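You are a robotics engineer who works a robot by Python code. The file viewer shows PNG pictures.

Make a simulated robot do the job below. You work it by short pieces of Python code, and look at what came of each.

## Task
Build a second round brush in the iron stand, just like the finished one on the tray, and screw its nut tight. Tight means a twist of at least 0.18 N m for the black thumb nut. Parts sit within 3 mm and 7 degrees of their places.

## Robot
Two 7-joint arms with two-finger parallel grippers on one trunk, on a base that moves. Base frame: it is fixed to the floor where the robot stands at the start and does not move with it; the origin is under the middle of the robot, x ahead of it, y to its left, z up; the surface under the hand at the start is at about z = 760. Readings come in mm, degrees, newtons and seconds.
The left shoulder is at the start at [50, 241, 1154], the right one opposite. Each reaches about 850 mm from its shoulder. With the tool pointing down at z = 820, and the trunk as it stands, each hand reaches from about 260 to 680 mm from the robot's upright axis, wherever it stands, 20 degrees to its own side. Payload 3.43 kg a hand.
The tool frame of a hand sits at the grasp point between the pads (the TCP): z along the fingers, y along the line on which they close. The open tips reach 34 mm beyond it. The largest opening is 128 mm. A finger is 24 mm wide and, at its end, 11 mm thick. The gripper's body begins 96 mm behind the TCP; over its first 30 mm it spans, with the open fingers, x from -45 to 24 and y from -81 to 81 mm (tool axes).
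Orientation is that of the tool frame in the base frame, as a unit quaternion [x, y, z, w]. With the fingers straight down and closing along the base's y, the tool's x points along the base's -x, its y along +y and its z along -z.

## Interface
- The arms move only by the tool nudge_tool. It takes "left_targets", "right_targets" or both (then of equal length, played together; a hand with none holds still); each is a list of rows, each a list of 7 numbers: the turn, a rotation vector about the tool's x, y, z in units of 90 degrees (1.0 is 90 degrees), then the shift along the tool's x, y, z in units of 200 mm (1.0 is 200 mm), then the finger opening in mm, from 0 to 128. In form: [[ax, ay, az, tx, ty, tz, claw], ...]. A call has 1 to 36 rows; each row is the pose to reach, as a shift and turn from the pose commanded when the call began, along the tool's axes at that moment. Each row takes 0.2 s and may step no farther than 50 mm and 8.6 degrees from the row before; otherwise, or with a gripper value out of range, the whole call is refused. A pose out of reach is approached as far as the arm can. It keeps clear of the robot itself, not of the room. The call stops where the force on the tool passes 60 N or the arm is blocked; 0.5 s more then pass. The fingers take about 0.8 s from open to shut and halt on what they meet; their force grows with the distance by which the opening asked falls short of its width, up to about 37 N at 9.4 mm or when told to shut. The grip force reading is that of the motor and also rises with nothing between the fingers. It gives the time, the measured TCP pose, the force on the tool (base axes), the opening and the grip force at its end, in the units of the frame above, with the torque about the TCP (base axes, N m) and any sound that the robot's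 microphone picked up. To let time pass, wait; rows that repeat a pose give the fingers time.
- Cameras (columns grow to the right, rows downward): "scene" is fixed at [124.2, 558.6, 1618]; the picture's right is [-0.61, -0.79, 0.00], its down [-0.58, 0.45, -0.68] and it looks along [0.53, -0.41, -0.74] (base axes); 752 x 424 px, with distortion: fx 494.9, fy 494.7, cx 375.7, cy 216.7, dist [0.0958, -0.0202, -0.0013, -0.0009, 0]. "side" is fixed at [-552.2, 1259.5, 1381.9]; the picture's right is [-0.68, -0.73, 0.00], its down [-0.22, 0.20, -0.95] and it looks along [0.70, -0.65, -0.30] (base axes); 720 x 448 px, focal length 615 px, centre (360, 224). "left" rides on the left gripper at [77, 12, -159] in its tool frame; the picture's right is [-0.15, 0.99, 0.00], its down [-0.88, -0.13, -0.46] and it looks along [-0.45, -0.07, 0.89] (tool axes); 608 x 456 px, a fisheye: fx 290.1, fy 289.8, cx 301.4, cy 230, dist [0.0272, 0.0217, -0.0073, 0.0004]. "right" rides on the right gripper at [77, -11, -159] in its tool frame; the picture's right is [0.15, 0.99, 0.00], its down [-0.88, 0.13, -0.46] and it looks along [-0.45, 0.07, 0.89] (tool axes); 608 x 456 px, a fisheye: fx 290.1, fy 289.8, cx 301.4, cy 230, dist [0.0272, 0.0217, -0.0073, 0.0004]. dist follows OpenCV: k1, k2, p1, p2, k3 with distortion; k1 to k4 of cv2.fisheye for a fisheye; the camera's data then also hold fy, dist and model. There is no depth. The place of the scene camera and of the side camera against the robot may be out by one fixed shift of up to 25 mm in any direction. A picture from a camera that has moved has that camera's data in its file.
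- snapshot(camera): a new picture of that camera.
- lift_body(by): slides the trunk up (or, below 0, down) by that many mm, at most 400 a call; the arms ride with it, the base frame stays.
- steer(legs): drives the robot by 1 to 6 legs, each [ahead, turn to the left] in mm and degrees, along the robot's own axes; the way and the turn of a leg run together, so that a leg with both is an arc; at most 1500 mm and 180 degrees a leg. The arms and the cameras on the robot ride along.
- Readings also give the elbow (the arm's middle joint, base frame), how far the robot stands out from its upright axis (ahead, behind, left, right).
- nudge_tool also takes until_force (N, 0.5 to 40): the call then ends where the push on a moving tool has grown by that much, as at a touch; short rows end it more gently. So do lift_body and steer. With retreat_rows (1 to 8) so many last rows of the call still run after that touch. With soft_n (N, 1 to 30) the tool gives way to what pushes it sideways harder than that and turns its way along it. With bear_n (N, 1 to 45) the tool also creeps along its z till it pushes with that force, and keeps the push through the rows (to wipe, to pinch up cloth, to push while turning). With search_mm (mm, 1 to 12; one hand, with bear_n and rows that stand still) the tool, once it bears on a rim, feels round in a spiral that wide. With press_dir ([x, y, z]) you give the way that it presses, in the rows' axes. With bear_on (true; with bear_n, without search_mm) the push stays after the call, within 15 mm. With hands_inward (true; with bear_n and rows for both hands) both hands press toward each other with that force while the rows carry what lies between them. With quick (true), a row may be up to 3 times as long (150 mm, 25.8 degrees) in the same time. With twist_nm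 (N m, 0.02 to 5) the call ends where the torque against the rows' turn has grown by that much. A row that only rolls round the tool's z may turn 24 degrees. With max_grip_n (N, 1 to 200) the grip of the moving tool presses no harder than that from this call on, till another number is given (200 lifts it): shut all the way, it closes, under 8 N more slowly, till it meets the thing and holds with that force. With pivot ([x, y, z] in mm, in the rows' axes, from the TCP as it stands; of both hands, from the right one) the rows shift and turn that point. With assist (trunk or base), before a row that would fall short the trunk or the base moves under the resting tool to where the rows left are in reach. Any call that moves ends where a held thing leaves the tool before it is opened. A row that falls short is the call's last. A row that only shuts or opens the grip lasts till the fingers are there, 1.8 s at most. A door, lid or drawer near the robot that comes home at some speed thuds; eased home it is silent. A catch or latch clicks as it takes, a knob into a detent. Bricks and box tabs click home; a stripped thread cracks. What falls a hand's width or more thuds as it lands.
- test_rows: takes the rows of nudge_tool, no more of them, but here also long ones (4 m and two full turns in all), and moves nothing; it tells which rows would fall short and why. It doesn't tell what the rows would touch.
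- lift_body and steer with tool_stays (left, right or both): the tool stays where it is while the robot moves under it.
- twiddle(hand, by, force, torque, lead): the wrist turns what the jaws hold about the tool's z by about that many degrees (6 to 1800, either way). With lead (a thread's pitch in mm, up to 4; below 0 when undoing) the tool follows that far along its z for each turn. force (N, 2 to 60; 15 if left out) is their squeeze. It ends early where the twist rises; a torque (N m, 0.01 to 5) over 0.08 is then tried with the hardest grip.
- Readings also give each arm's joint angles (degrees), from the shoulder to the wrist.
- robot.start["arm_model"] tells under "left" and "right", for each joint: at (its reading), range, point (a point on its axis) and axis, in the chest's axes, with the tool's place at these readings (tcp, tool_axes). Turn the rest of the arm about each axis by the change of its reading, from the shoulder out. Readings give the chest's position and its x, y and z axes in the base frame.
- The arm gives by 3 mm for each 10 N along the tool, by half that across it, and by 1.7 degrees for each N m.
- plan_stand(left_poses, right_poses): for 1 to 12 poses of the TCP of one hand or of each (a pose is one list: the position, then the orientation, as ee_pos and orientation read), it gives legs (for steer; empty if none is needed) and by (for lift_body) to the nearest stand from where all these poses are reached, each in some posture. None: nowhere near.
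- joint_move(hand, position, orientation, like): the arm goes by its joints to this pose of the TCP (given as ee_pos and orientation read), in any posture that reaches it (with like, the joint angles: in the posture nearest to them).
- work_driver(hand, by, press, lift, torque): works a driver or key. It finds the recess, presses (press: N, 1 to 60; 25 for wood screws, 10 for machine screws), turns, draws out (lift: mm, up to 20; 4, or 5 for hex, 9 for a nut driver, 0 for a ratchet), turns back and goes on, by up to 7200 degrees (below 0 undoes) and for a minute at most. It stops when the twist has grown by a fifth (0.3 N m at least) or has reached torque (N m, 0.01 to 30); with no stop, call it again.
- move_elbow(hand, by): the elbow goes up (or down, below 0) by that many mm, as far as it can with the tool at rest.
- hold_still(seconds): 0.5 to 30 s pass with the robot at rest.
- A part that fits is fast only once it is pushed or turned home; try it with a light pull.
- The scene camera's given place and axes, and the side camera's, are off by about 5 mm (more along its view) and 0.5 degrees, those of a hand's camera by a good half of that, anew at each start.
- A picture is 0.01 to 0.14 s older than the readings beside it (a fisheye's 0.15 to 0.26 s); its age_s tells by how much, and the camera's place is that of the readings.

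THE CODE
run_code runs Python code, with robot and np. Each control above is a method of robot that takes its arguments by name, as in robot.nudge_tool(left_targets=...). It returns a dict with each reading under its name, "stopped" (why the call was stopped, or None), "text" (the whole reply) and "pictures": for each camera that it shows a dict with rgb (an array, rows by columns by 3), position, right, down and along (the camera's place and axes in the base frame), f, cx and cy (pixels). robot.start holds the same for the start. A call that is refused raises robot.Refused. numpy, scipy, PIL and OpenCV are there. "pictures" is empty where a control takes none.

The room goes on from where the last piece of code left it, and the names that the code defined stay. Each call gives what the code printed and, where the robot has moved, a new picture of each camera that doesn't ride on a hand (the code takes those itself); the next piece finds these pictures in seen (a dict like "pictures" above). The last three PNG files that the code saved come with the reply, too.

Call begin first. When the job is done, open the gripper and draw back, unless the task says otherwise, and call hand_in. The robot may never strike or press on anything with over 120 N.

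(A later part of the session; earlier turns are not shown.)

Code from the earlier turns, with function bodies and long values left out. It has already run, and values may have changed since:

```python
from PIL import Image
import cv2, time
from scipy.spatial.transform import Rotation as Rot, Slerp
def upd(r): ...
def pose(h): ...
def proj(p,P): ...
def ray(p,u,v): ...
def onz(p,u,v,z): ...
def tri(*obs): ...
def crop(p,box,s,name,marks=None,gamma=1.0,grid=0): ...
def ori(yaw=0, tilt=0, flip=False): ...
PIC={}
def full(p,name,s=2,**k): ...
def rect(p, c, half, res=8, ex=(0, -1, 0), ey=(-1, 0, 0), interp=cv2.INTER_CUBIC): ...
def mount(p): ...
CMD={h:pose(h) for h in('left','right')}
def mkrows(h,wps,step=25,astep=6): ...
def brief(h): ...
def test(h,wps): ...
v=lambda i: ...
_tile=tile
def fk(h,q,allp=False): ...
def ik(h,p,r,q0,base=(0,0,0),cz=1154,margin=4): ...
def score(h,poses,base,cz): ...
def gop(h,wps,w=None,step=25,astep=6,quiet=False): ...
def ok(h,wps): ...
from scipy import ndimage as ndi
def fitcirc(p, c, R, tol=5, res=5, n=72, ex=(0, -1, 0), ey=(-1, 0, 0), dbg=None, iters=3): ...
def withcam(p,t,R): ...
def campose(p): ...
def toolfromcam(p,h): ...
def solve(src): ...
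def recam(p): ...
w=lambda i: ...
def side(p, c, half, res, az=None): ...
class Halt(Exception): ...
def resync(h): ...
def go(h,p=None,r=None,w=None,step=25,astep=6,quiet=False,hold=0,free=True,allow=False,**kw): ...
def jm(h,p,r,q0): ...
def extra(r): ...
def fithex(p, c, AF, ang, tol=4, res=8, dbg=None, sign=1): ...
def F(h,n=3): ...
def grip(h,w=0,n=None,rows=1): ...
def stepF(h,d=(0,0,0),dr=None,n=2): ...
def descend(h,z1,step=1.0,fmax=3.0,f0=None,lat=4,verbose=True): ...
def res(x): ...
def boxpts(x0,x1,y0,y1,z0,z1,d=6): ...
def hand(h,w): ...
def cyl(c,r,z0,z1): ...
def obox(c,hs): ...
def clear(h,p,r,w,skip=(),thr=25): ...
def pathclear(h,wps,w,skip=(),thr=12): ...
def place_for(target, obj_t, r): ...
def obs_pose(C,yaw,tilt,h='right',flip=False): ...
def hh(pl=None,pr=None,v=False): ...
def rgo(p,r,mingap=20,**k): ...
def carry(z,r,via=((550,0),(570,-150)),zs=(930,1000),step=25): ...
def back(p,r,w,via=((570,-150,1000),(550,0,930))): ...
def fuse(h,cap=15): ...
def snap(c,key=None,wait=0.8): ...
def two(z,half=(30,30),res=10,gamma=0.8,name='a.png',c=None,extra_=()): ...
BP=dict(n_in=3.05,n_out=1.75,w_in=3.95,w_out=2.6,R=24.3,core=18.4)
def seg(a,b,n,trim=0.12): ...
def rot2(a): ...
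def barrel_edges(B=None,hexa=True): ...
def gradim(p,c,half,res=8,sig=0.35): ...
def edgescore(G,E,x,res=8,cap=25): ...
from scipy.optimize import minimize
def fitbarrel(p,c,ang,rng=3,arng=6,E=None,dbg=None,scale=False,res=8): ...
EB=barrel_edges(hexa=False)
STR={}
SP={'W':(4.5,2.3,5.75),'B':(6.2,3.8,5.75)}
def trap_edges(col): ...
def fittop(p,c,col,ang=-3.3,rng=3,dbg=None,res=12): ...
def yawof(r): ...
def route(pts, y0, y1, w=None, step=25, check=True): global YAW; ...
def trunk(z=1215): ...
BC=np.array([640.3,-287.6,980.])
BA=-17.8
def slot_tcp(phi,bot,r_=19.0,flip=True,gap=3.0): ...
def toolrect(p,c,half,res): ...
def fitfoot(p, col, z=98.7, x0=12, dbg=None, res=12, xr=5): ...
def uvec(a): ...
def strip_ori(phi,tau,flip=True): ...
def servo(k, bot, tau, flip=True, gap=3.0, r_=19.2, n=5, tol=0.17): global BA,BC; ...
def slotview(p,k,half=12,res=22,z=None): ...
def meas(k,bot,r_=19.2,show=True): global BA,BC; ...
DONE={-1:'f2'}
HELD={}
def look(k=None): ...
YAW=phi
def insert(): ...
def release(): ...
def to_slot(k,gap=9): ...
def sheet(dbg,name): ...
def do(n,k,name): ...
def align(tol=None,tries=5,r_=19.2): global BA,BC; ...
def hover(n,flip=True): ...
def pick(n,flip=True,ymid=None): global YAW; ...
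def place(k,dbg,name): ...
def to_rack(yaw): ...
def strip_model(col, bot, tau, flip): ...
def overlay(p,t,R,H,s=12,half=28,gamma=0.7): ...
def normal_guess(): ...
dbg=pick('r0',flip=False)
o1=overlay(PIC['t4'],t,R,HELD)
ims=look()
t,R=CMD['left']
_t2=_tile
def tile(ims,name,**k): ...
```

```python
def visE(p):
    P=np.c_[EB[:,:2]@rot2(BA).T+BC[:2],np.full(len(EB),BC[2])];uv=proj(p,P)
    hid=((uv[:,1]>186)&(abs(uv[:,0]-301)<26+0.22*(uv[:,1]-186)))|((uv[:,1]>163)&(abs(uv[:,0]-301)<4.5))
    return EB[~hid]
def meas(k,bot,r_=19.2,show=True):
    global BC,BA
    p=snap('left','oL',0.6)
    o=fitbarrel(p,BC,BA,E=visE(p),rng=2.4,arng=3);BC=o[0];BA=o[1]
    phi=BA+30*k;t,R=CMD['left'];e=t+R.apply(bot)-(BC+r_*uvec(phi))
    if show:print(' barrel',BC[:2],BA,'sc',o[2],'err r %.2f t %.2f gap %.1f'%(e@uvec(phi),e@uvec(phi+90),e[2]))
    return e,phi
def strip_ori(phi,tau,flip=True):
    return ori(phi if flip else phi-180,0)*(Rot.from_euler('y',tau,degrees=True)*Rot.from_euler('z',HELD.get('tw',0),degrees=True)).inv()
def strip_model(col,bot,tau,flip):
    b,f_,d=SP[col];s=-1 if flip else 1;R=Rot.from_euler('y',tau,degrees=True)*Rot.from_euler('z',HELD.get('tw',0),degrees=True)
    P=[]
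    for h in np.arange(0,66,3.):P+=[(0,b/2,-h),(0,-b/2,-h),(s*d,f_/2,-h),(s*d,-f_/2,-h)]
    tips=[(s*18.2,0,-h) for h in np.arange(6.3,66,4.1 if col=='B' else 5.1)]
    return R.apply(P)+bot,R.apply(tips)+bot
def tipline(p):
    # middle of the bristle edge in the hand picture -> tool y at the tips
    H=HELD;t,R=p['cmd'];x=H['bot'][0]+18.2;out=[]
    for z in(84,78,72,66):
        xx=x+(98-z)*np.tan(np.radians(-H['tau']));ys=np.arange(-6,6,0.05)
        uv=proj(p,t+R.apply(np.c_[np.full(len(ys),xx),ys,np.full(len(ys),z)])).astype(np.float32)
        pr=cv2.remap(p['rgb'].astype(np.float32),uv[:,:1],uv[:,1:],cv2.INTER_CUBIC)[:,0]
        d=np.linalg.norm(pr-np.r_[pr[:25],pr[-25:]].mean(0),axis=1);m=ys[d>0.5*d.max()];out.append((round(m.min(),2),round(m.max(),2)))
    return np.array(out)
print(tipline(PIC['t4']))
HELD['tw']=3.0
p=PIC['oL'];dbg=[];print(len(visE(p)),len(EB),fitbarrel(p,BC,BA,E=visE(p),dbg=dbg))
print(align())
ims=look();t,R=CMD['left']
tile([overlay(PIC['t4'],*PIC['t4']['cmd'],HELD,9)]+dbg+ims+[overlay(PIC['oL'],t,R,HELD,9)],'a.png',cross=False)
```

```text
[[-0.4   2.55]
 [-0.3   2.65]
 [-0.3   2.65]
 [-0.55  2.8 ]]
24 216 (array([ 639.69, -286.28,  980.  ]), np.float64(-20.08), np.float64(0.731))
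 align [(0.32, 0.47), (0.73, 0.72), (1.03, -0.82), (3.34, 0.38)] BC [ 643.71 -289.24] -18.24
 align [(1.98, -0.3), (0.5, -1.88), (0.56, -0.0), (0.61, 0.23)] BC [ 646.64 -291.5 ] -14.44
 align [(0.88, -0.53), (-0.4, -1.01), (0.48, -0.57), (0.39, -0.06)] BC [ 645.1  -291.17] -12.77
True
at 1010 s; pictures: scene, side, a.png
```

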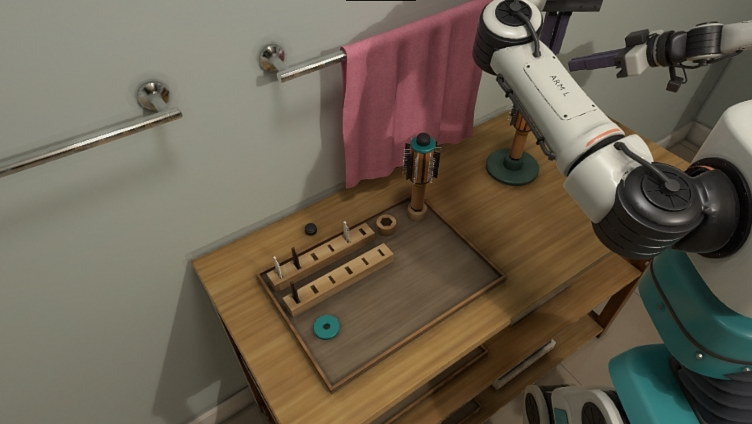

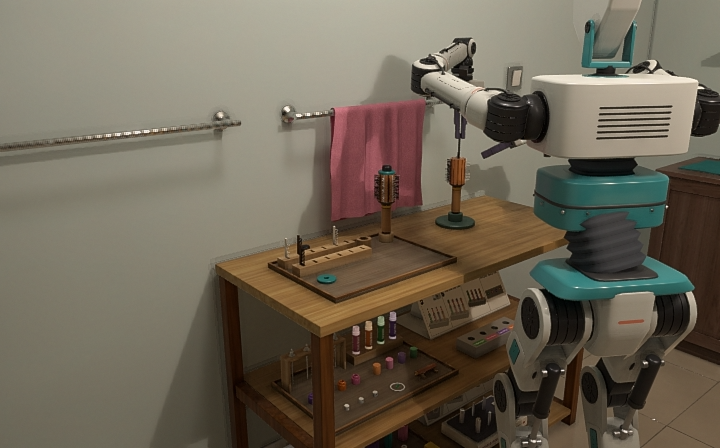

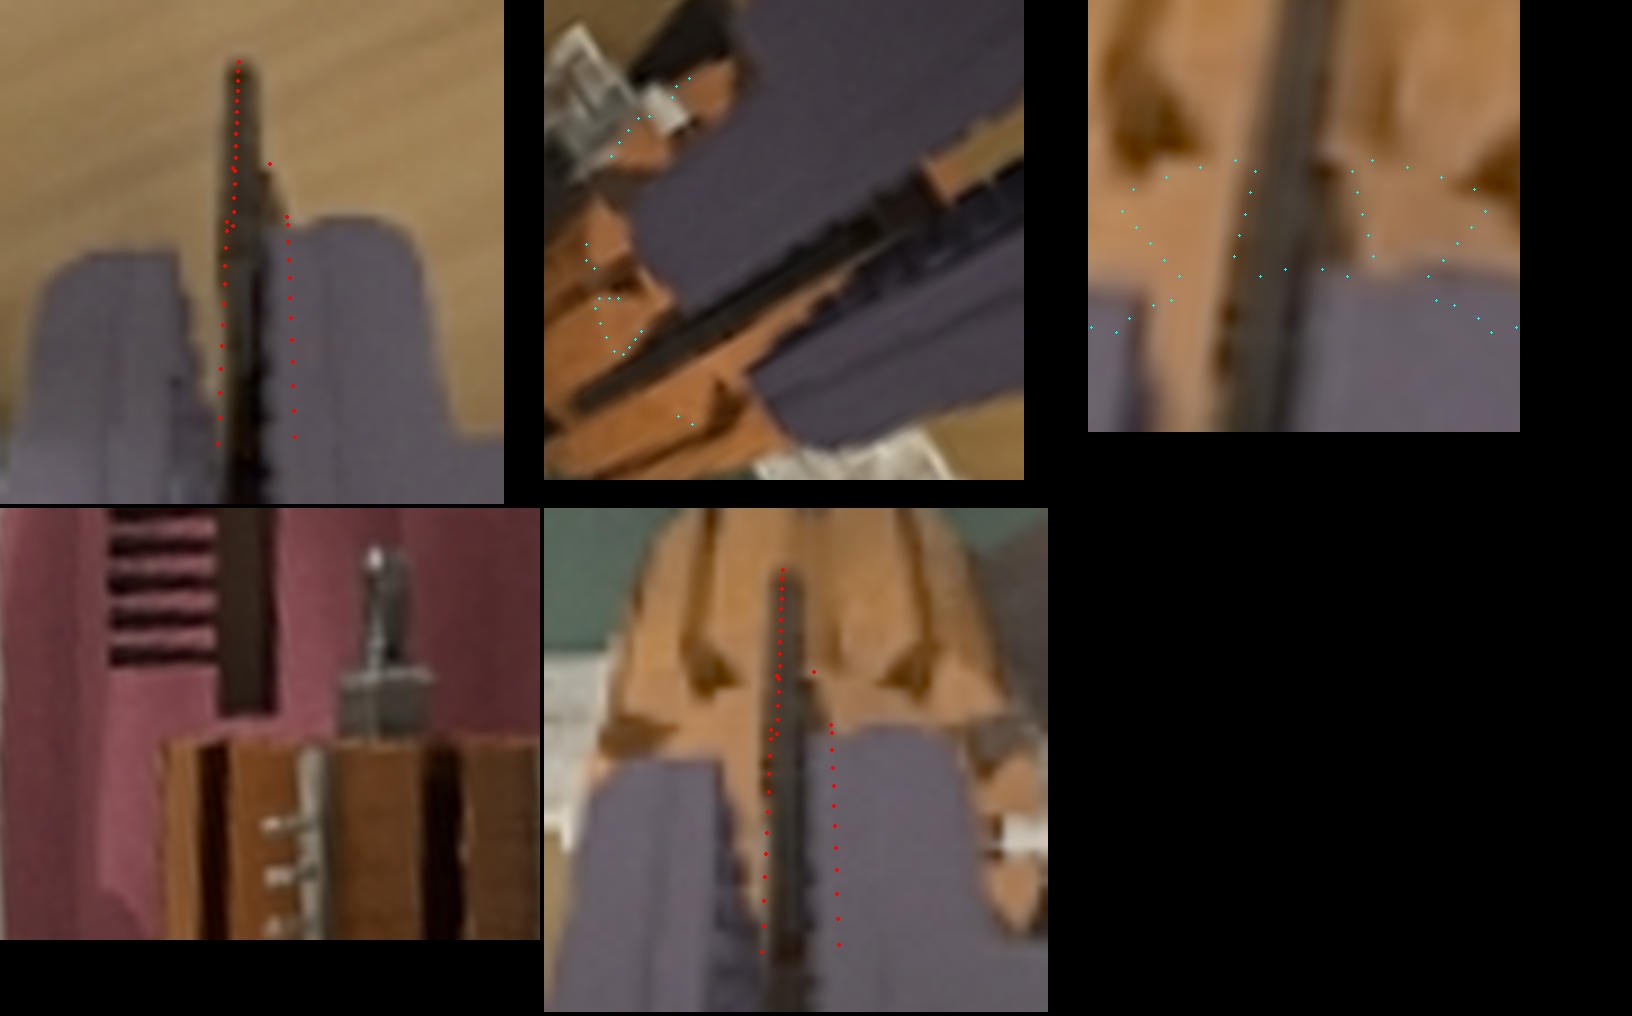

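```python
def clearview():
    global BC,BA
    H=HELD;phi=BA+30*H['k'];rr=strip_ori(phi,H['tau'],H['flip'])
    go('left',CMD['left'][0]+[0,0,max(0,12-(CMD['left'][0]+CMD['left'][1].apply(H['bot']))[2]+980)],quiet=True,free=False)
    go('left',BC+19.2*uvec(phi)+52*uvec(phi+90)+[0,0,12]-rr.apply(H['bot']),rr,quiet=True,free=False,step=12)
    p=snap('left','oC');dbg=[];o=fitbarrel(p,BC,BA,E=visE(p),rng=3.6,arng=4.5,dbg=dbg);BC=o[0];BA=o[1];print(' clear view',o,len(visE(p)))
    return dbg
def edges3(k):
    # barrel edges in 3D (barrel frame): point, direction
    E=[]
    for e in EB: E.append([e[0],e[1],0,-e[3],e[2],0])
    for j in range(k-2,k+3):
        o_=BP['n_out'] if j%2==0 else BP['w_out']
        for s in(1,-1):
            q=rot2(30*j)@[24.25,s*o_]
            for z in np.arange(4,60,5. if abs(j-k)<2 else 14.):E.append([q[0],q[1],-z,0,0,1])
    return np.array(E)
def fit3(p,k,c,ang,rng=2.0,dbg=None,s=8):
    E=edges3(k);Rk=np.eye(3);Rk[:2,:2]=rot2(ang);P=E[:,:3]@Rk.T+c;D=E[:,3:]@Rk.T
    uv=proj(p,P);hid=((uv[:,1]>185)&(abs(uv[:,0]-301)<27+0.22*(uv[:,1]-186)))|((uv[:,1]>165)&(abs(uv[:,0]-300)<3.5))|((uv[:,1]>181)&(abs(uv[:,0]-301)<6))
    P=P[~hid];D=D[~hid];box=(255,140,350,235)
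    im=cv2.resize(p['rgb'][box[1]:box[3],box[0]:box[2]],None,fx=s,fy=s,interpolation=cv2.INTER_CUBIC);f=np.sqrt(im.astype(np.float32))*16
    gu=np.dstack([ndi.gaussian_filter(f[...,i],0.4*s,order=(0,1)) for i in range(3)])*s;gv=np.dstack([ndi.gaussian_filter(f[...,i],0.4*s,order=(1,0)) for i in range(3)])*s
    T=proj(p,P+0.3*D)-proj(p,P);T/=np.linalg.norm(T,axis=1)[:,None]
    px=lambda x:((proj(p,P+[x[0],x[1],0])-box[:2]+0.5)*s-0.5).astype(np.float32)
    def sc(x):
        q=px(x);a=cv2.remap(gu,q[:,:1],q[:,1:],cv2.INTER_LINEAR)[:,0];b=cv2.remap(gv,q[:,:1],q[:,1:],cv2.INTER_LINEAR)[:,0]
        return np.mean(np.tanh(np.linalg.norm(-a*T[:,1:]+b*T[:,:1],axis=1)/35))
    best=max((sc((a,b)),a,b) for a in np.arange(-rng,rng+.01,0.25) for b in np.arange(-rng,rng+.01,0.25))
    o=minimize(lambda x:-sc(x),best[1:],method='Nelder-Mead',options=dict(initial_simplex=np.array(best[1:])+[[0,0],[.12,0],[0,.12]],xatol=0.01))
    if dbg is not None:
        im=(255*(im/255.)**0.8).astype(np.uint8)
        for q in px(o.x):cv2.circle(im,(int(round(q[0])),int(round(q[1]))),1,(0,255,255),-1)
        dbg.append(im)
    return c+[o.x[0],o.x[1],0],round(-o.fun,2),len(P)
BC=np.array([641.,-286.6,980]);BA=-20.0;HELD['tw']=4.0
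dbg=clearview()
phi=BA+30*HELD['k'];rr=strip_ori(phi,HELD['tau'],False)
go('left',BC+19.3*uvec(phi)+[0,0,12]-rr.apply(HELD['bot']),rr,quiet=True,free=False,step=12);stepF('left',(0,0,-4));stepF('left',(0,0,-3))
ims=look();print(fit3(PIC['oL'],HELD['k'],BC,BA,dbg=dbg))
tile(dbg+ims[1:],'a.png',cross=False)
```

```text
clear view (array([ 640.55, -288.12,  980.  ]), np.float64(-20.35), np.float64(0.875)) 216
(array([ 638.97, -286.54,  980.  ]), np.float64(0.73), 63)
at 1016 s; pictures: scene, side, a.png
```

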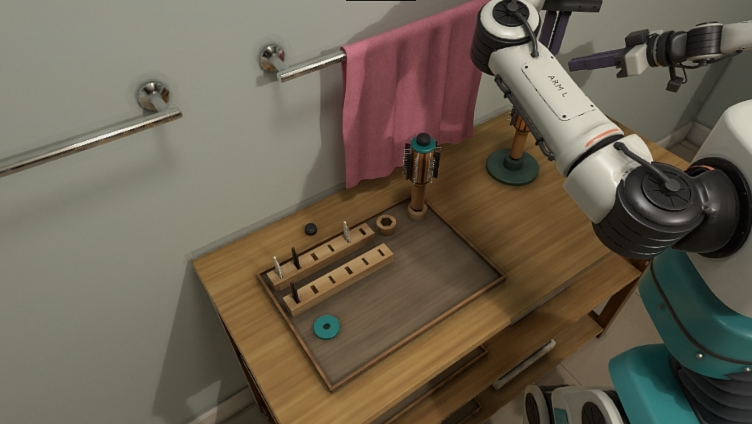

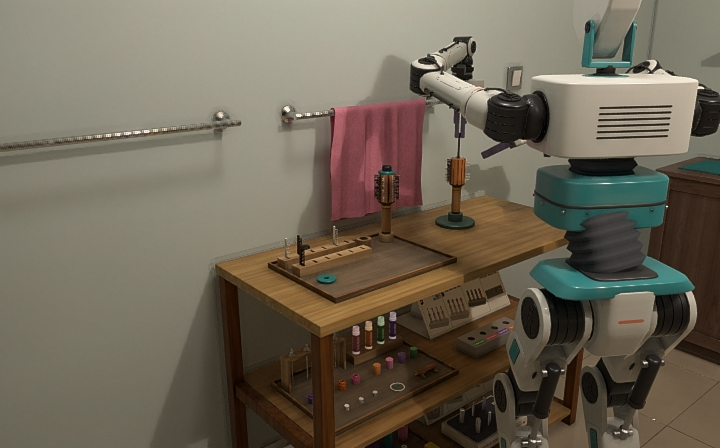

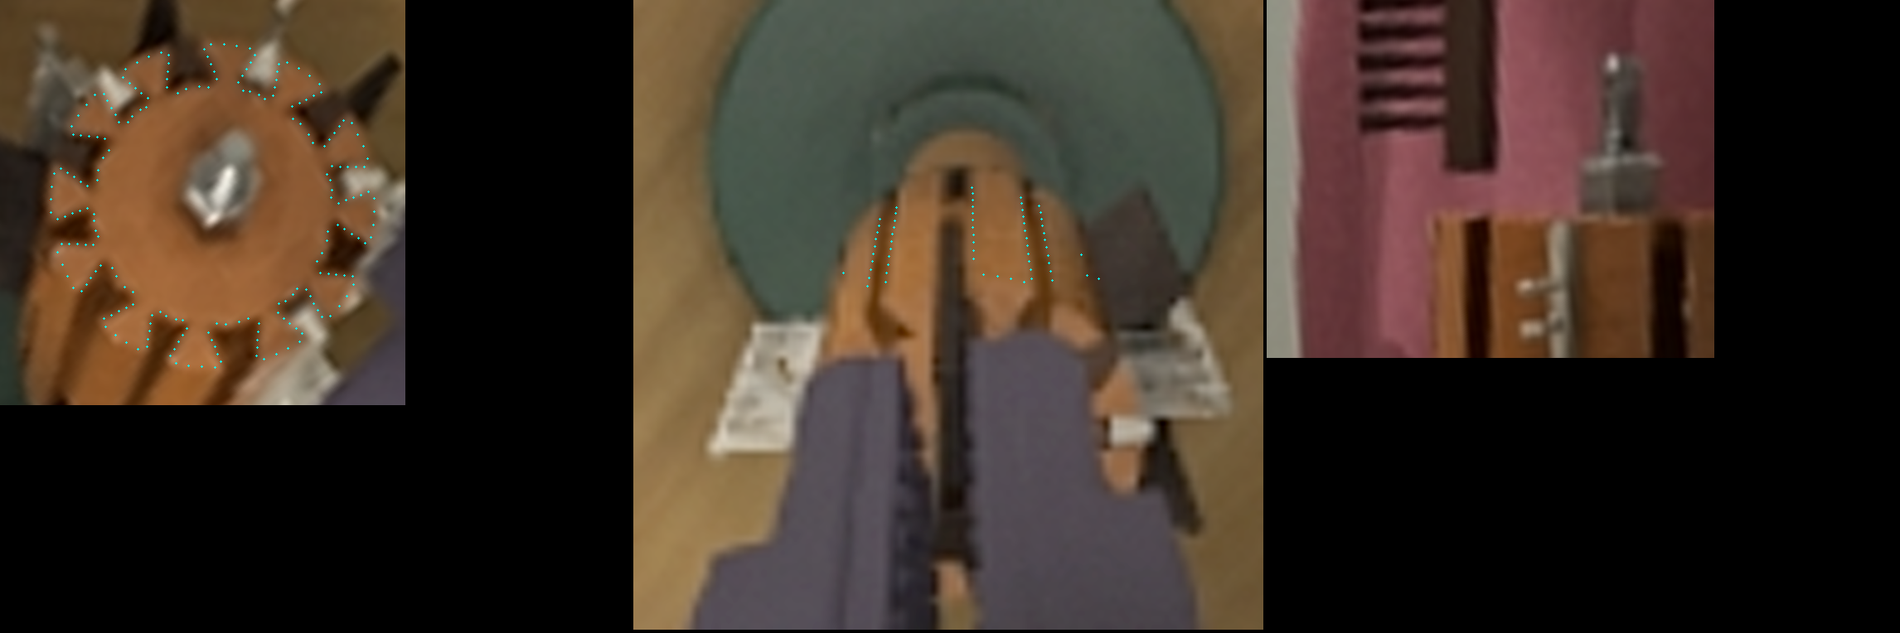

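```python
def fit3(p,k,c,ang,rng=2.0,dbg=None,s=8):
    E=edges3(k);Rk=np.eye(3);Rk[:2,:2]=rot2(ang);P=E[:,:3]@Rk.T+c;D=E[:,3:]@Rk.T
    uv=proj(p,P);u,v_=uv.T;lim=190.8-(u-287)*0.135
    hid=((v_>lim)&(abs(u-301)<23+0.2*(v_-188)))|((v_>171)&(abs(u-301)<3.6))|((v_>181)&(u>297)&(u<307))
    P=P[~hid];D=D[~hid];box=(262,150,342,225)
    im=cv2.resize(p['rgb'][box[1]:box[3],box[0]:box[2]],None,fx=s,fy=s,interpolation=cv2.INTER_CUBIC);f=np.sqrt(im.astype(np.float32))*16
    gu=np.dstack([ndi.gaussian_filter(f[...,i],0.4*s,order=(0,1)) for i in range(3)])*s;gv=np.dstack([ndi.gaussian_filter(f[...,i],0.4*s,order=(1,0)) for i in range(3)])*s
    T=proj(p,P+0.3*D)-proj(p,P);T/=np.linalg.norm(T,axis=1)[:,None]
    px=lambda x:((proj(p,P+[x[0],x[1],0])-box[:2]+0.5)*s-0.5).astype(np.float32)
    def sc(x):
        q=px(x);a=cv2.remap(gu,q[:,:1],q[:,1:],cv2.INTER_LINEAR)[:,0];b=cv2.remap(gv,q[:,:1],q[:,1:],cv2.INTER_LINEAR)[:,0]
        return np.mean(np.tanh(np.linalg.norm(-a*T[:,1:]+b*T[:,:1],axis=1)/35))
    best=max((sc((a,b)),a,b) for a in np.arange(-rng,rng+.01,0.25) for b in np.arange(-rng,rng+.01,0.25))
    o=minimize(lambda x:-sc(x),best[1:],method='Nelder-Mead',options=dict(initial_simplex=np.array(best[1:])+[[0,0],[.12,0],[0,.12]],xatol=0.01))
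    if dbg is not None:
        im=(255*(im/255.)**0.8).astype(np.uint8)
        for q in px(o.x):cv2.circle(im,(int(round(q[0])),int(round(q[1]))),1,(0,255,255),-1)
        dbg.append(im)
    return c+[o.x[0],o.x[1],0],round(-o.fun,2),len(P)
def meas(k,bot,r_=19.2,show=True):
    global BC,BA
    p=snap('left','oL',0.6)
    if HELD['flip']: o=fitbarrel(p,BC,BA,E=EB,rng=2.4,arng=3);BC=o[0];BA=o[1]
    else: o=fit3(p,k,BC,BA,1.5);BC=o[0]
    phi=BA+30*k;t,R=CMD['left'];e=t+R.apply(bot)-(BC+r_*uvec(phi))
    if show:print(' barrel',BC[:2],BA,o[1:],'err r %.2f t %.2f gap %.1f'%(e@uvec(phi),e@uvec(phi+90),e[2]))
    return e,phi
def align(tol=None,tries=5,r_=19.2):
    H=HELD;k=H['k'];tol=tol or(0.25 if H['col']=='W' else 0.32)
    p=snap('left','oL');global BC,BA
    if H['flip']: o=fitbarrel(p,BC,BA,E=EB,rng=4.2,arng=4.5);BC=o[0];BA=o[1]
    else: BC=fit3(p,k,BC,BA,2.5)[0];BC=fit3(p,k,BC,BA,1)[0]
    Bs=[];B0=BC.copy()
    for tr in range(tries):
        phi=BA+30*k;rr=strip_ori(phi,H['tau'],H['flip'])
        if np.degrees((rr*CMD['left'][1].inv()).magnitude())<0.7:rr=CMD['left'][1]
        Bm=np.mean(Bs[-5:],0) if Bs else BC
        go('left',Bm+r_*uvec(phi)+[0,0,9]-rr.apply(H['bot']),rr,step=5,astep=2,free=False,quiet=True)
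        stepF('left',(0,0,-2.5),n=1);e,phi=meas(k,H['bot'],r_,False);log=[];Bs.append(BC)
        for dz,g in((1.5,0.8),(1.2,0.6),(1,0.5),(0.8,0.4)):
            c=-g*e*(abs(e@uvec(phi+90))>0.15 or abs(e@uvec(phi))>0.3)
            stepF('left',(c[0],c[1],-dz),n=1);e,phi=meas(k,H['bot'],r_,False);log.append((round(e@uvec(phi),2),round(e@uvec(phi+90),2)));Bs.append(BC)
            if np.linalg.norm(BC-B0)>3.5:raise Halt('fit drifts')
        print(' align',[(float(a),float(b)) for a,b in log],'BC',BC[:2],BA)
        if abs(log[-1][1])<tol and abs(log[-1][0])<0.45:return True
    return False
def lookN():
    a=snap('right','oR',0.5);p=snap('left','oL',0);t,R=CMD['left'];dbg=[];fit3(p,HELD['k'],BC,BA,0.5,dbg)
    return [dbg[0],side(a,t+R.apply(HELD['bot']),(30,22),13)]
print(align(r_=19.3));tile(lookN(),'a.png',cross=False)
```

```text
align [(0.55, 0.06), (-0.64, -0.02), (-0.56, -0.09), (-0.24, -0.22)] BC [ 639.28 -287.06] -20.35
True
at 1024 s; pictures: scene, side, a.png
```

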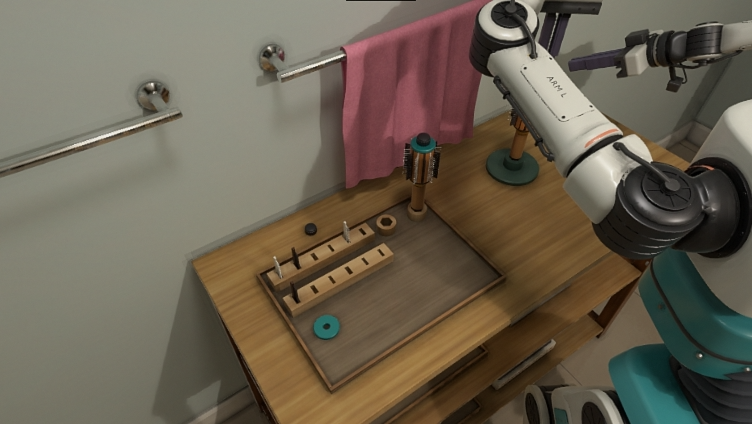

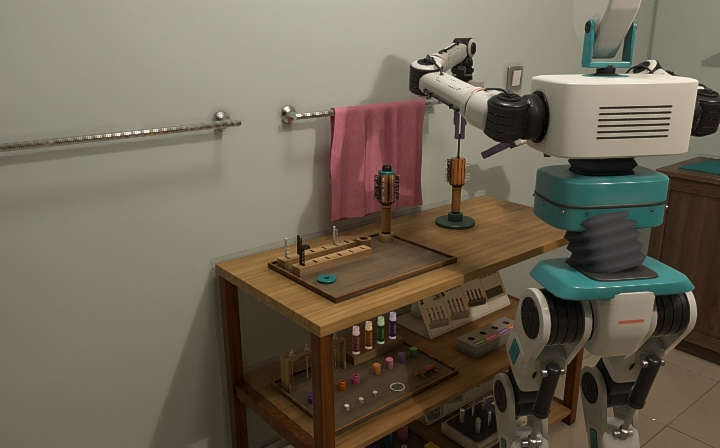

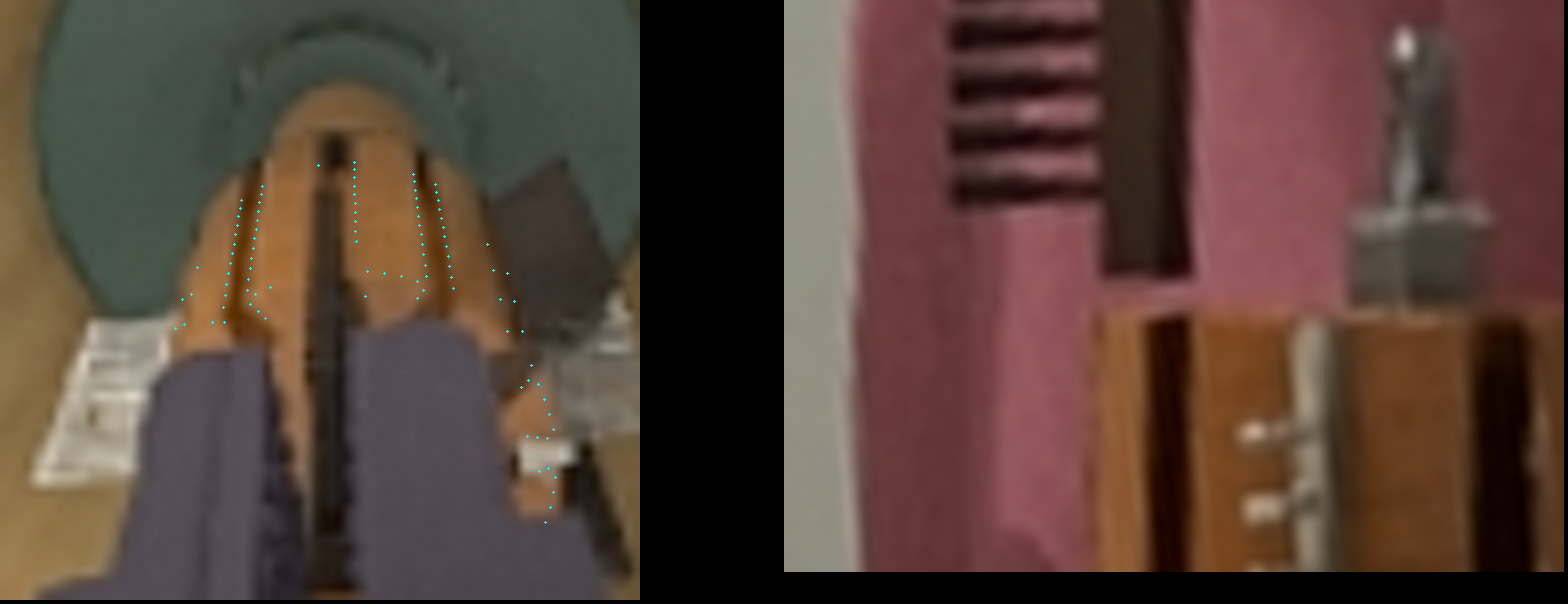

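```python
phi=BA+30*HELD['k'];stepF('left',0.5*uvec(phi)+[0,0,-0.3]);e,phi=meas(HELD['k'],HELD['bot'])
dbg=lookN()
if insert(): dbg+=release()
sheet(dbg,'a.png');print(DONE)
```

```text
barrel [ 639.47 -286.81] -20.35 (np.float64(0.69), 96) err r 0.28 t 0.08 gap 1.7
 barrel [ 639.16 -286.8 ] -20.35 (np.float64(0.68), 85) err r 0.08 t -0.15 gap -5.3
 down to 1016.5 [ 1.24  0.8  -0.22]
{-1: 'f2', -2: 'f0', 0: 'f1', 1: 'f4', 2: 'f3', 3: 'r3', -4: 'r2', -7: 'r0'}
at 1049 s; pictures: scene, side, a.png
```

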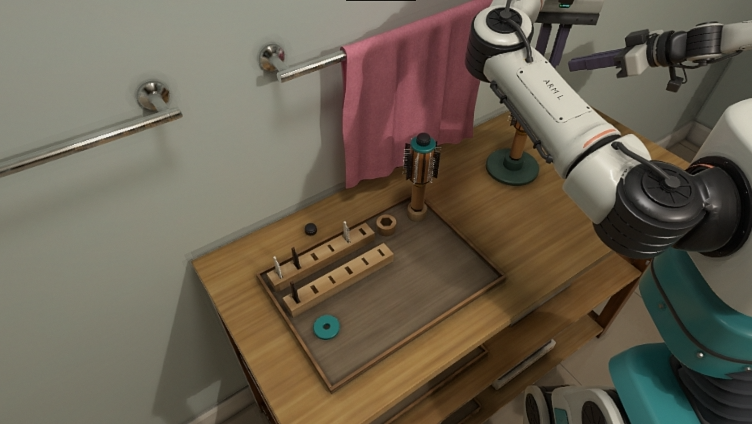

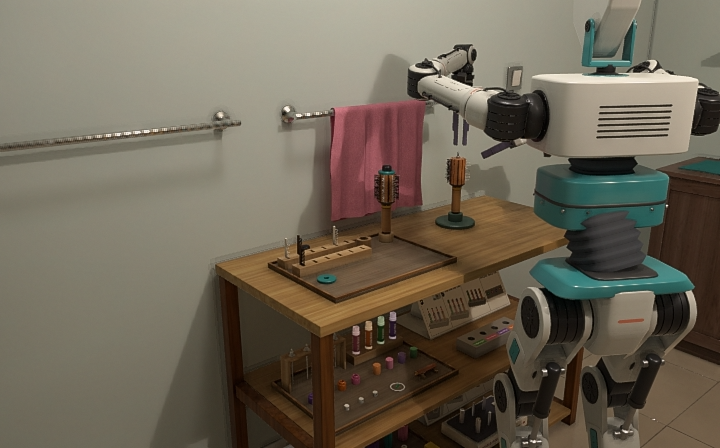

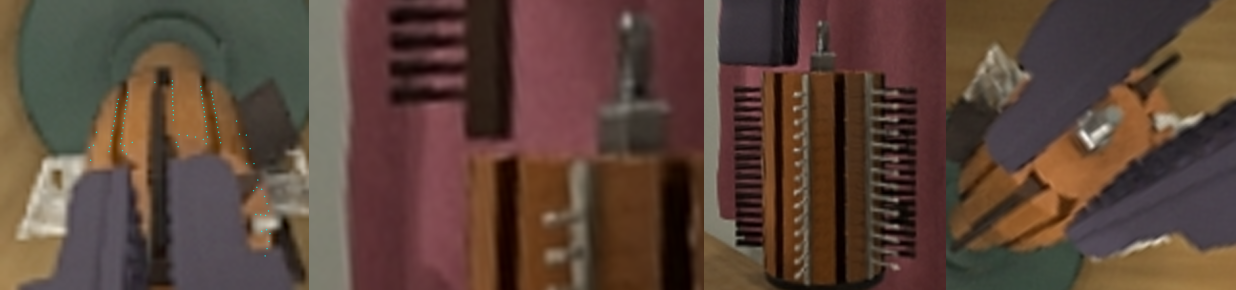

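```python
BC=np.array([640.8,-287.0,980])
do('r1',-6,'a.png')
```

```text
r1 W back edge (array([693.88, 190.24, 847.  ]), np.float64(0.4)) expected [693.28 190.54 847.  ]
 top in tool [ 9.53 -0.36 19.  ] 0.46
 width 3.4 F [-0.1   0.04  0.05]
 foot [13.29 -0.07 98.2 ] 0.41 tau 2.71
 align [(0.03, -0.16), (0.11, -0.19), (0.16, -0.29), (-0.83, 0.13)] BC [ 639.6  -287.19] -18.11
 align [(0.39, 0.24), (0.06, -0.52), (-0.54, 0.8), (-0.02, -0.41)] BC [ 639.77 -287.12] -18.33
 align [(0.36, -0.29), (0.44, -0.3), (-0.48, 0.01), (-0.34, -0.03)] BC [ 639.94 -287.42] -18.35
 barrel [ 639.65 -287.49] -18.49 (np.float64(-18.49), np.float64(0.9)) err r -0.59 t -0.14 gap -5.0
 down to 1016.5 [ 1.06  0.   -0.54]
done {-1: 'f2', -2: 'f0', 0: 'f1', 1: 'f4', 2: 'f3', 3: 'r3', -4: 'r2', -7: 'r0', -6: 'r1'} [62.8, -108.7, 1179.8]
at 1129 s; pictures: scene, side, a.png
```

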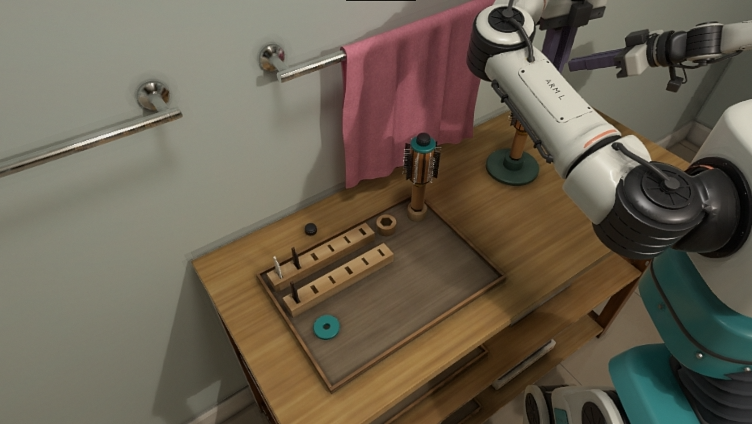

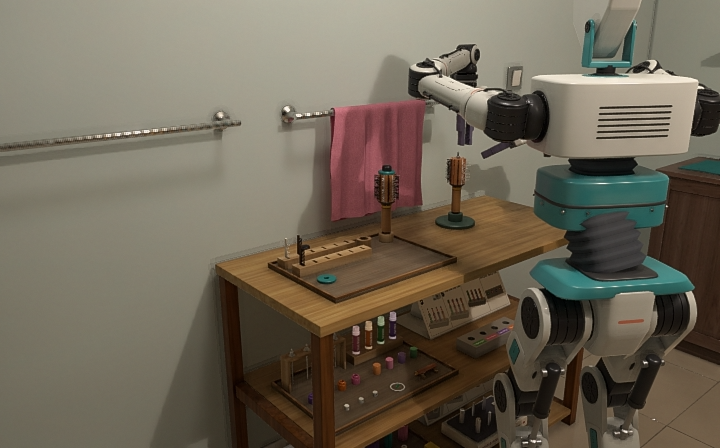

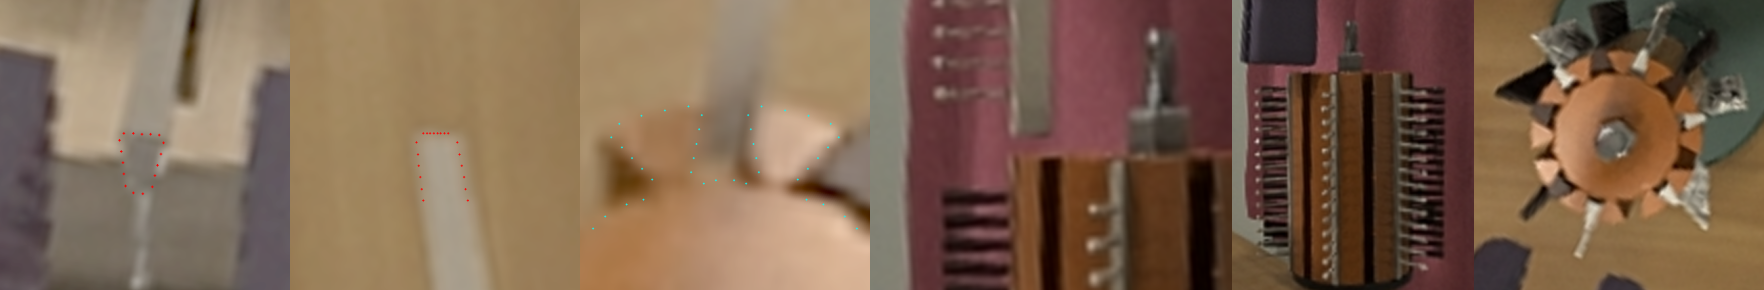

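```python
def prepN(n,k):
    global BC
    assert (STR[n][1]=='W')==(k%2==0) and k not in DONE and n not in DONE.values()
    to_rack(-3.3);dbg=pick(n,flip=False);normal_guess()
    tl=tipline(PIC['t4']);HELD['tw']=float(np.clip(np.degrees(np.arctan2(np.median(tl.mean(1))+0.2,18.2)),-8,8));print(tl.T,HELD)
    dbg.append(overlay(PIC['t4'],*PIC['t4']['cmd'],HELD,9))
    to_slot(k,gap=12);dbg+=clearview()
    phi=BA+30*k;rr=strip_ori(phi,HELD['tau'],False)
    go('left',BC+19.4*uvec(phi)+[0,0,12]-rr.apply(HELD['bot']),rr,quiet=True,free=False,step=12);stepF('left',(0,0,-3))
    return dbg
dbg=prepN('f5',-5)
try: print(align(r_=19.4))
finally: tile(dbg+lookN(),'a.png',cross=False)
```

```text
f5 B back edge (array([630.36, 354.45, 847.  ]), np.float64(0.41)) expected [632.61 354.3  847.  ]
 top in tool [-3.71  0.62 19.  ] 0.42
 width 5.6 F [ 0.18 -0.04  0.23]
[[-5.6  -6.    0.4   0.45]
 [ 5.95  5.95  3.15  3.25]] {'n': 'f5', 'col': 'B', 'flip': False, 'top': array([-3.71,  0.62, 19.  ]), 'tau': -2.85, 'bot': array([-7.67, -0.2 , 98.2 ]), 'tw': 3.693914261955463}
 clear view (array([ 641.37, -287.15,  980.  ]), np.float64(-18.03), np.float64(0.888)) 216
 align [(-0.26, -0.66), (-0.36, 0.91), (0.4, 0.14), (0.65, 0.5)] BC [ 640.54 -286.54] -18.03
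 align [(0.23, -0.17), (0.26, 0.02), (0.4, -0.0), (0.15, -0.01)] BC [ 639.58 -287.2 ] -18.03
True
at 1185 s; pictures: scene, side, a.png
```

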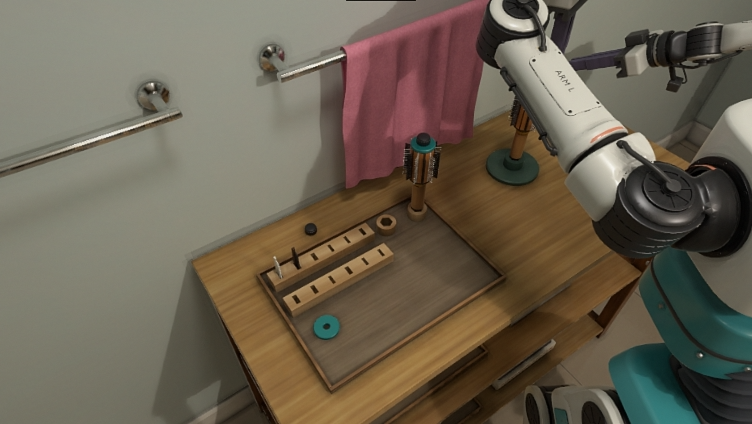

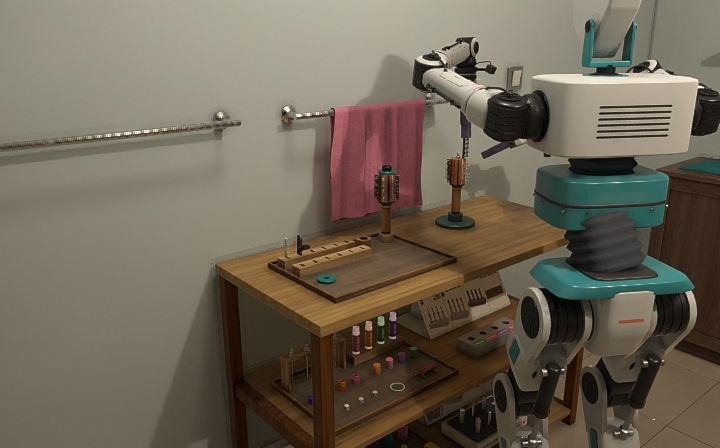

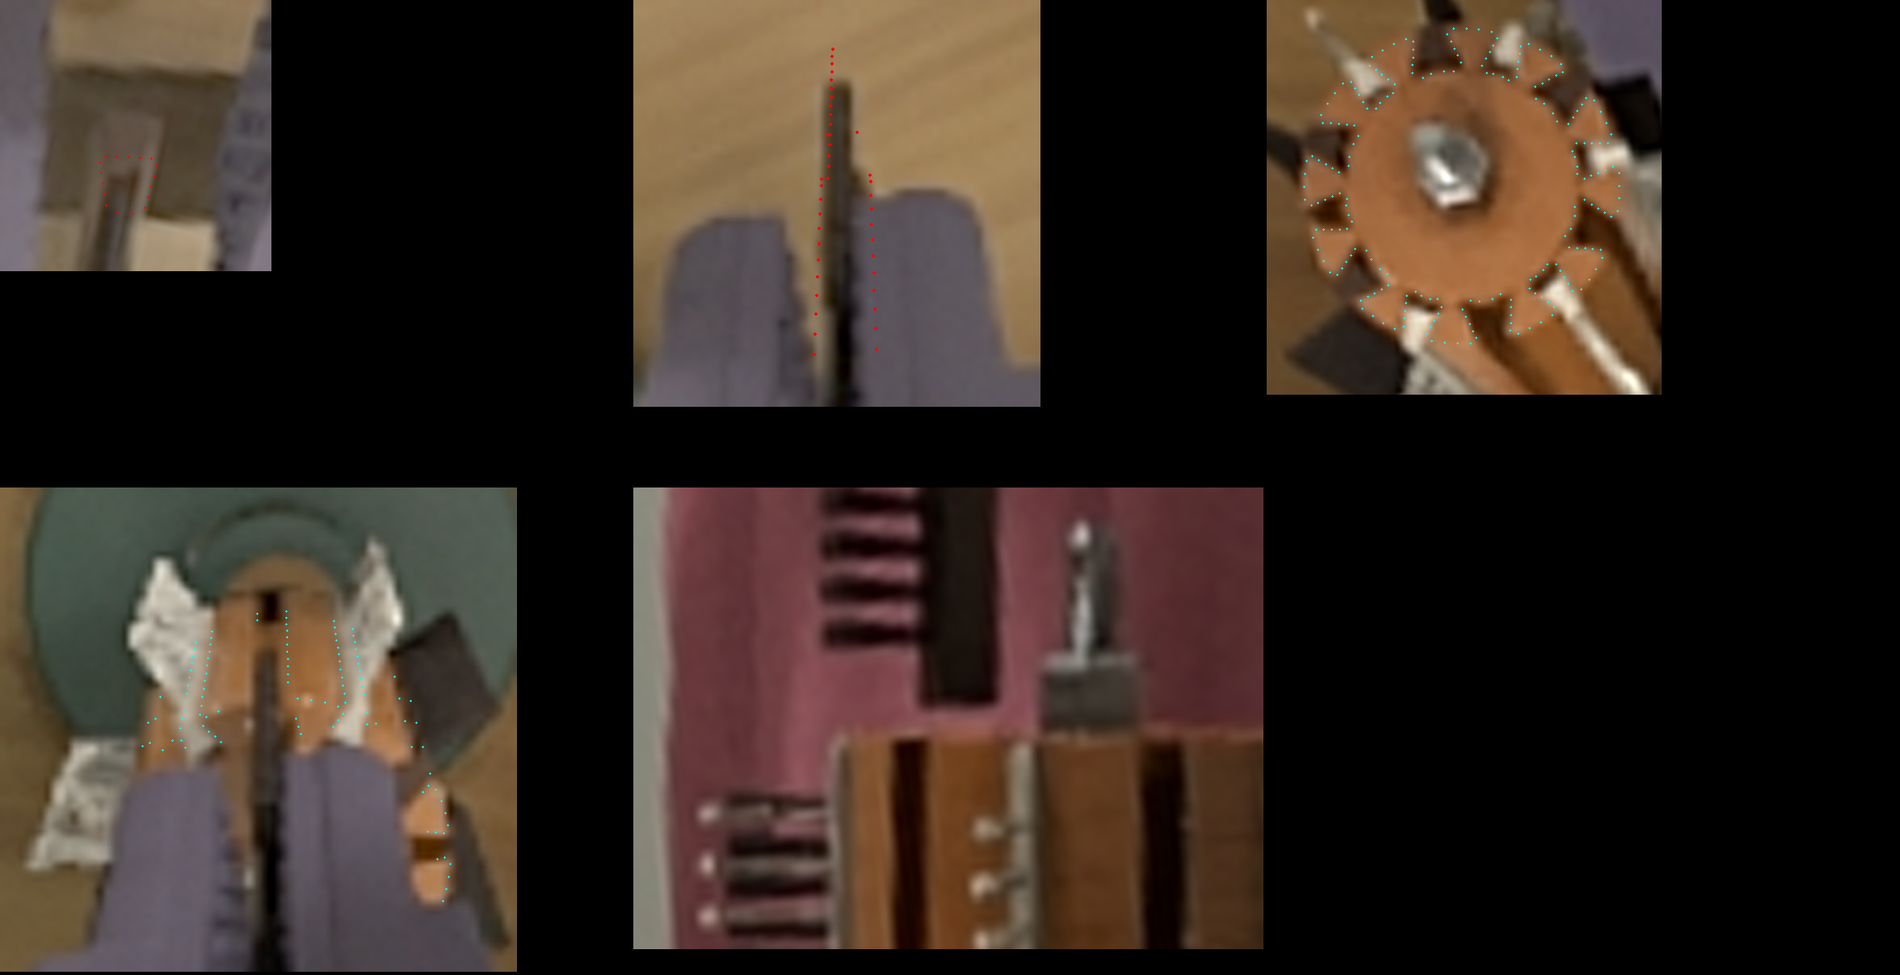

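```python
def tipend(p):
    # tool x of the lowest bristle's tip, from where the silhouette ends
    t,R=p['cmd'];z=98.2-5.5;xs=np.arange(0,20,0.05);ys=np.arange(-3,5,0.25)
    X,Y=np.meshgrid(xs,ys);uv=proj(p,t+R.apply(np.c_[X.ravel(),Y.ravel(),np.full(X.size,z)])).astype(np.float32).reshape(*X.shape,2)
    pr=cv2.remap(p['rgb'].astype(np.float32),uv[...,0],uv[...,1],cv2.INTER_CUBIC)
    d=np.linalg.norm(pr-pr[:,-40:].mean((0,1)),axis=2).max(0);lv=np.median(d[:40]);return xs[d>0.5*lv].max()
xe=tipend(PIC['t4']);print(xe,xe-18.6)
HELD['bot'][0]=-12.0;tl=tipline(PIC['t4']);print(tl.T);HELD['tw']=float(np.degrees(np.arctan2(np.median(tl.mean(1))+0.2,18.2)));print(HELD)
dbg=[overlay(PIC['t4'],*PIC['t4']['cmd'],HELD,9)]
phi=BA+30*HELD['k'];rr=strip_ori(phi,HELD['tau'],False)
stepF('left',(0,0,8));go('left',BC+19.4*uvec(phi)+[0,0,10]-rr.apply(HELD['bot']),rr,quiet=True,free=False,step=12)
try: print(align(r_=19.4))
finally: tile(dbg+lookN(),'a.png',cross=False)
```

```text
6.550000000000001 -12.05
[[-0.4  -0.55 -0.55 -0.35]
 [ 2.6   2.6   2.6   2.55]]
{'n': 'f5', 'col': 'B', 'flip': False, 'top': array([-3.71,  0.62, 19.  ]), 'tau': -2.85, 'bot': array([-12. ,  -0.2,  98.2]), 'tw': 3.9681445140418736, 'k': -5}
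 align [(-0.12, 0.73), (-0.19, 0.43), (-0.02, 0.43), (-0.21, 0.43)] BC [ 640.18 -286.84] -18.03
 align [(-1.2, -0.1), (0.49, -0.29), (-0.15, 0.61), (0.29, -0.26)] BC [ 640.65 -287.37] -18.03
True
at 1200 s; pictures: scene, side, a.png
```

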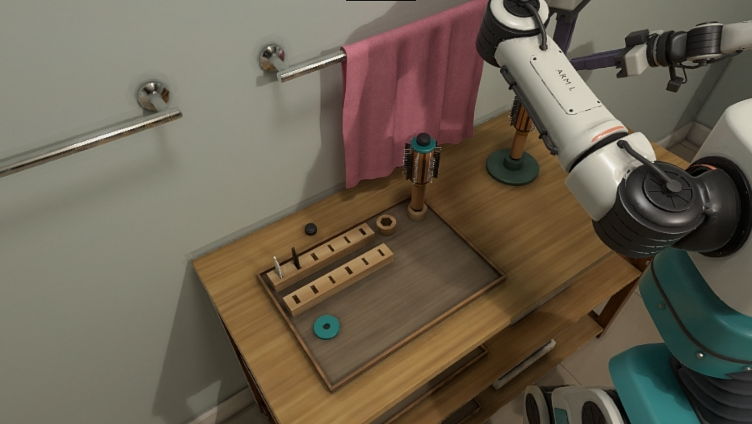

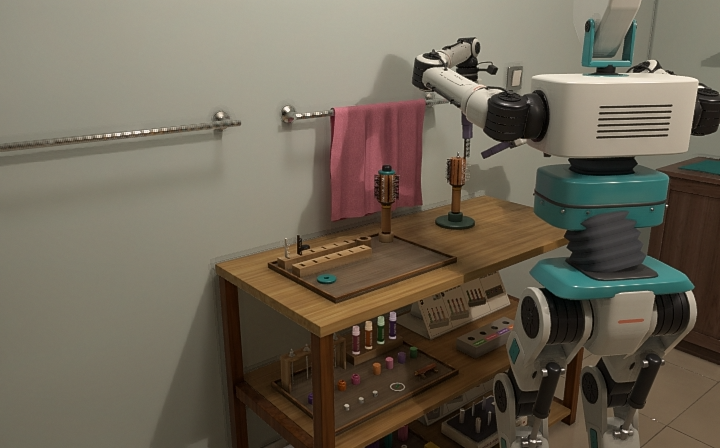

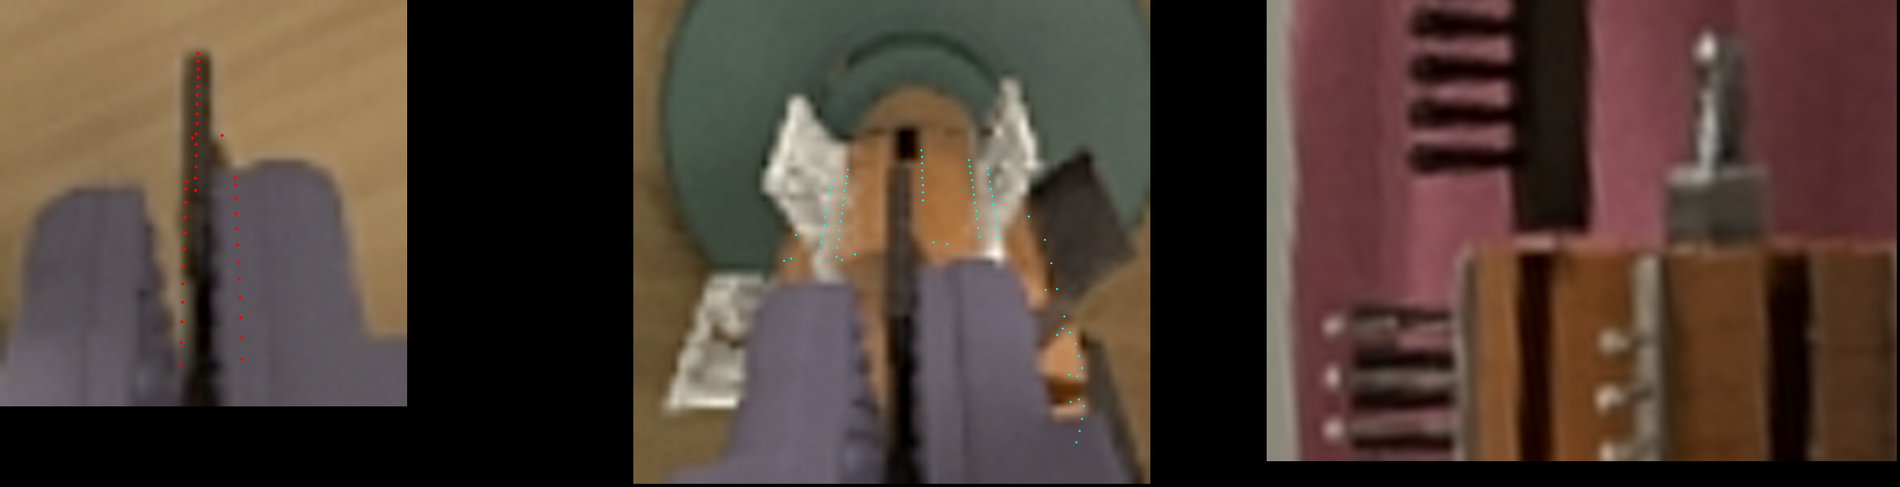

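```python
dbg=[]
if insert(): dbg+=release();sheet(dbg,'a.png')
print(DONE)
```

```text
barrel [ 640.24 -287.09] -18.03 (np.float64(0.58), 67) err r 0.15 t 0.10 gap -5.0
 down to 1016.5 [ 0.16  0.6  -0.69]
{-1: 'f2', -2: 'f0', 0: 'f1', 1: 'f4', 2: 'f3', 3: 'r3', -4: 'r2', -7: 'r0', -6: 'r1', -5: 'f5'}
at 1225 s; pictures: scene, side, a.png
```

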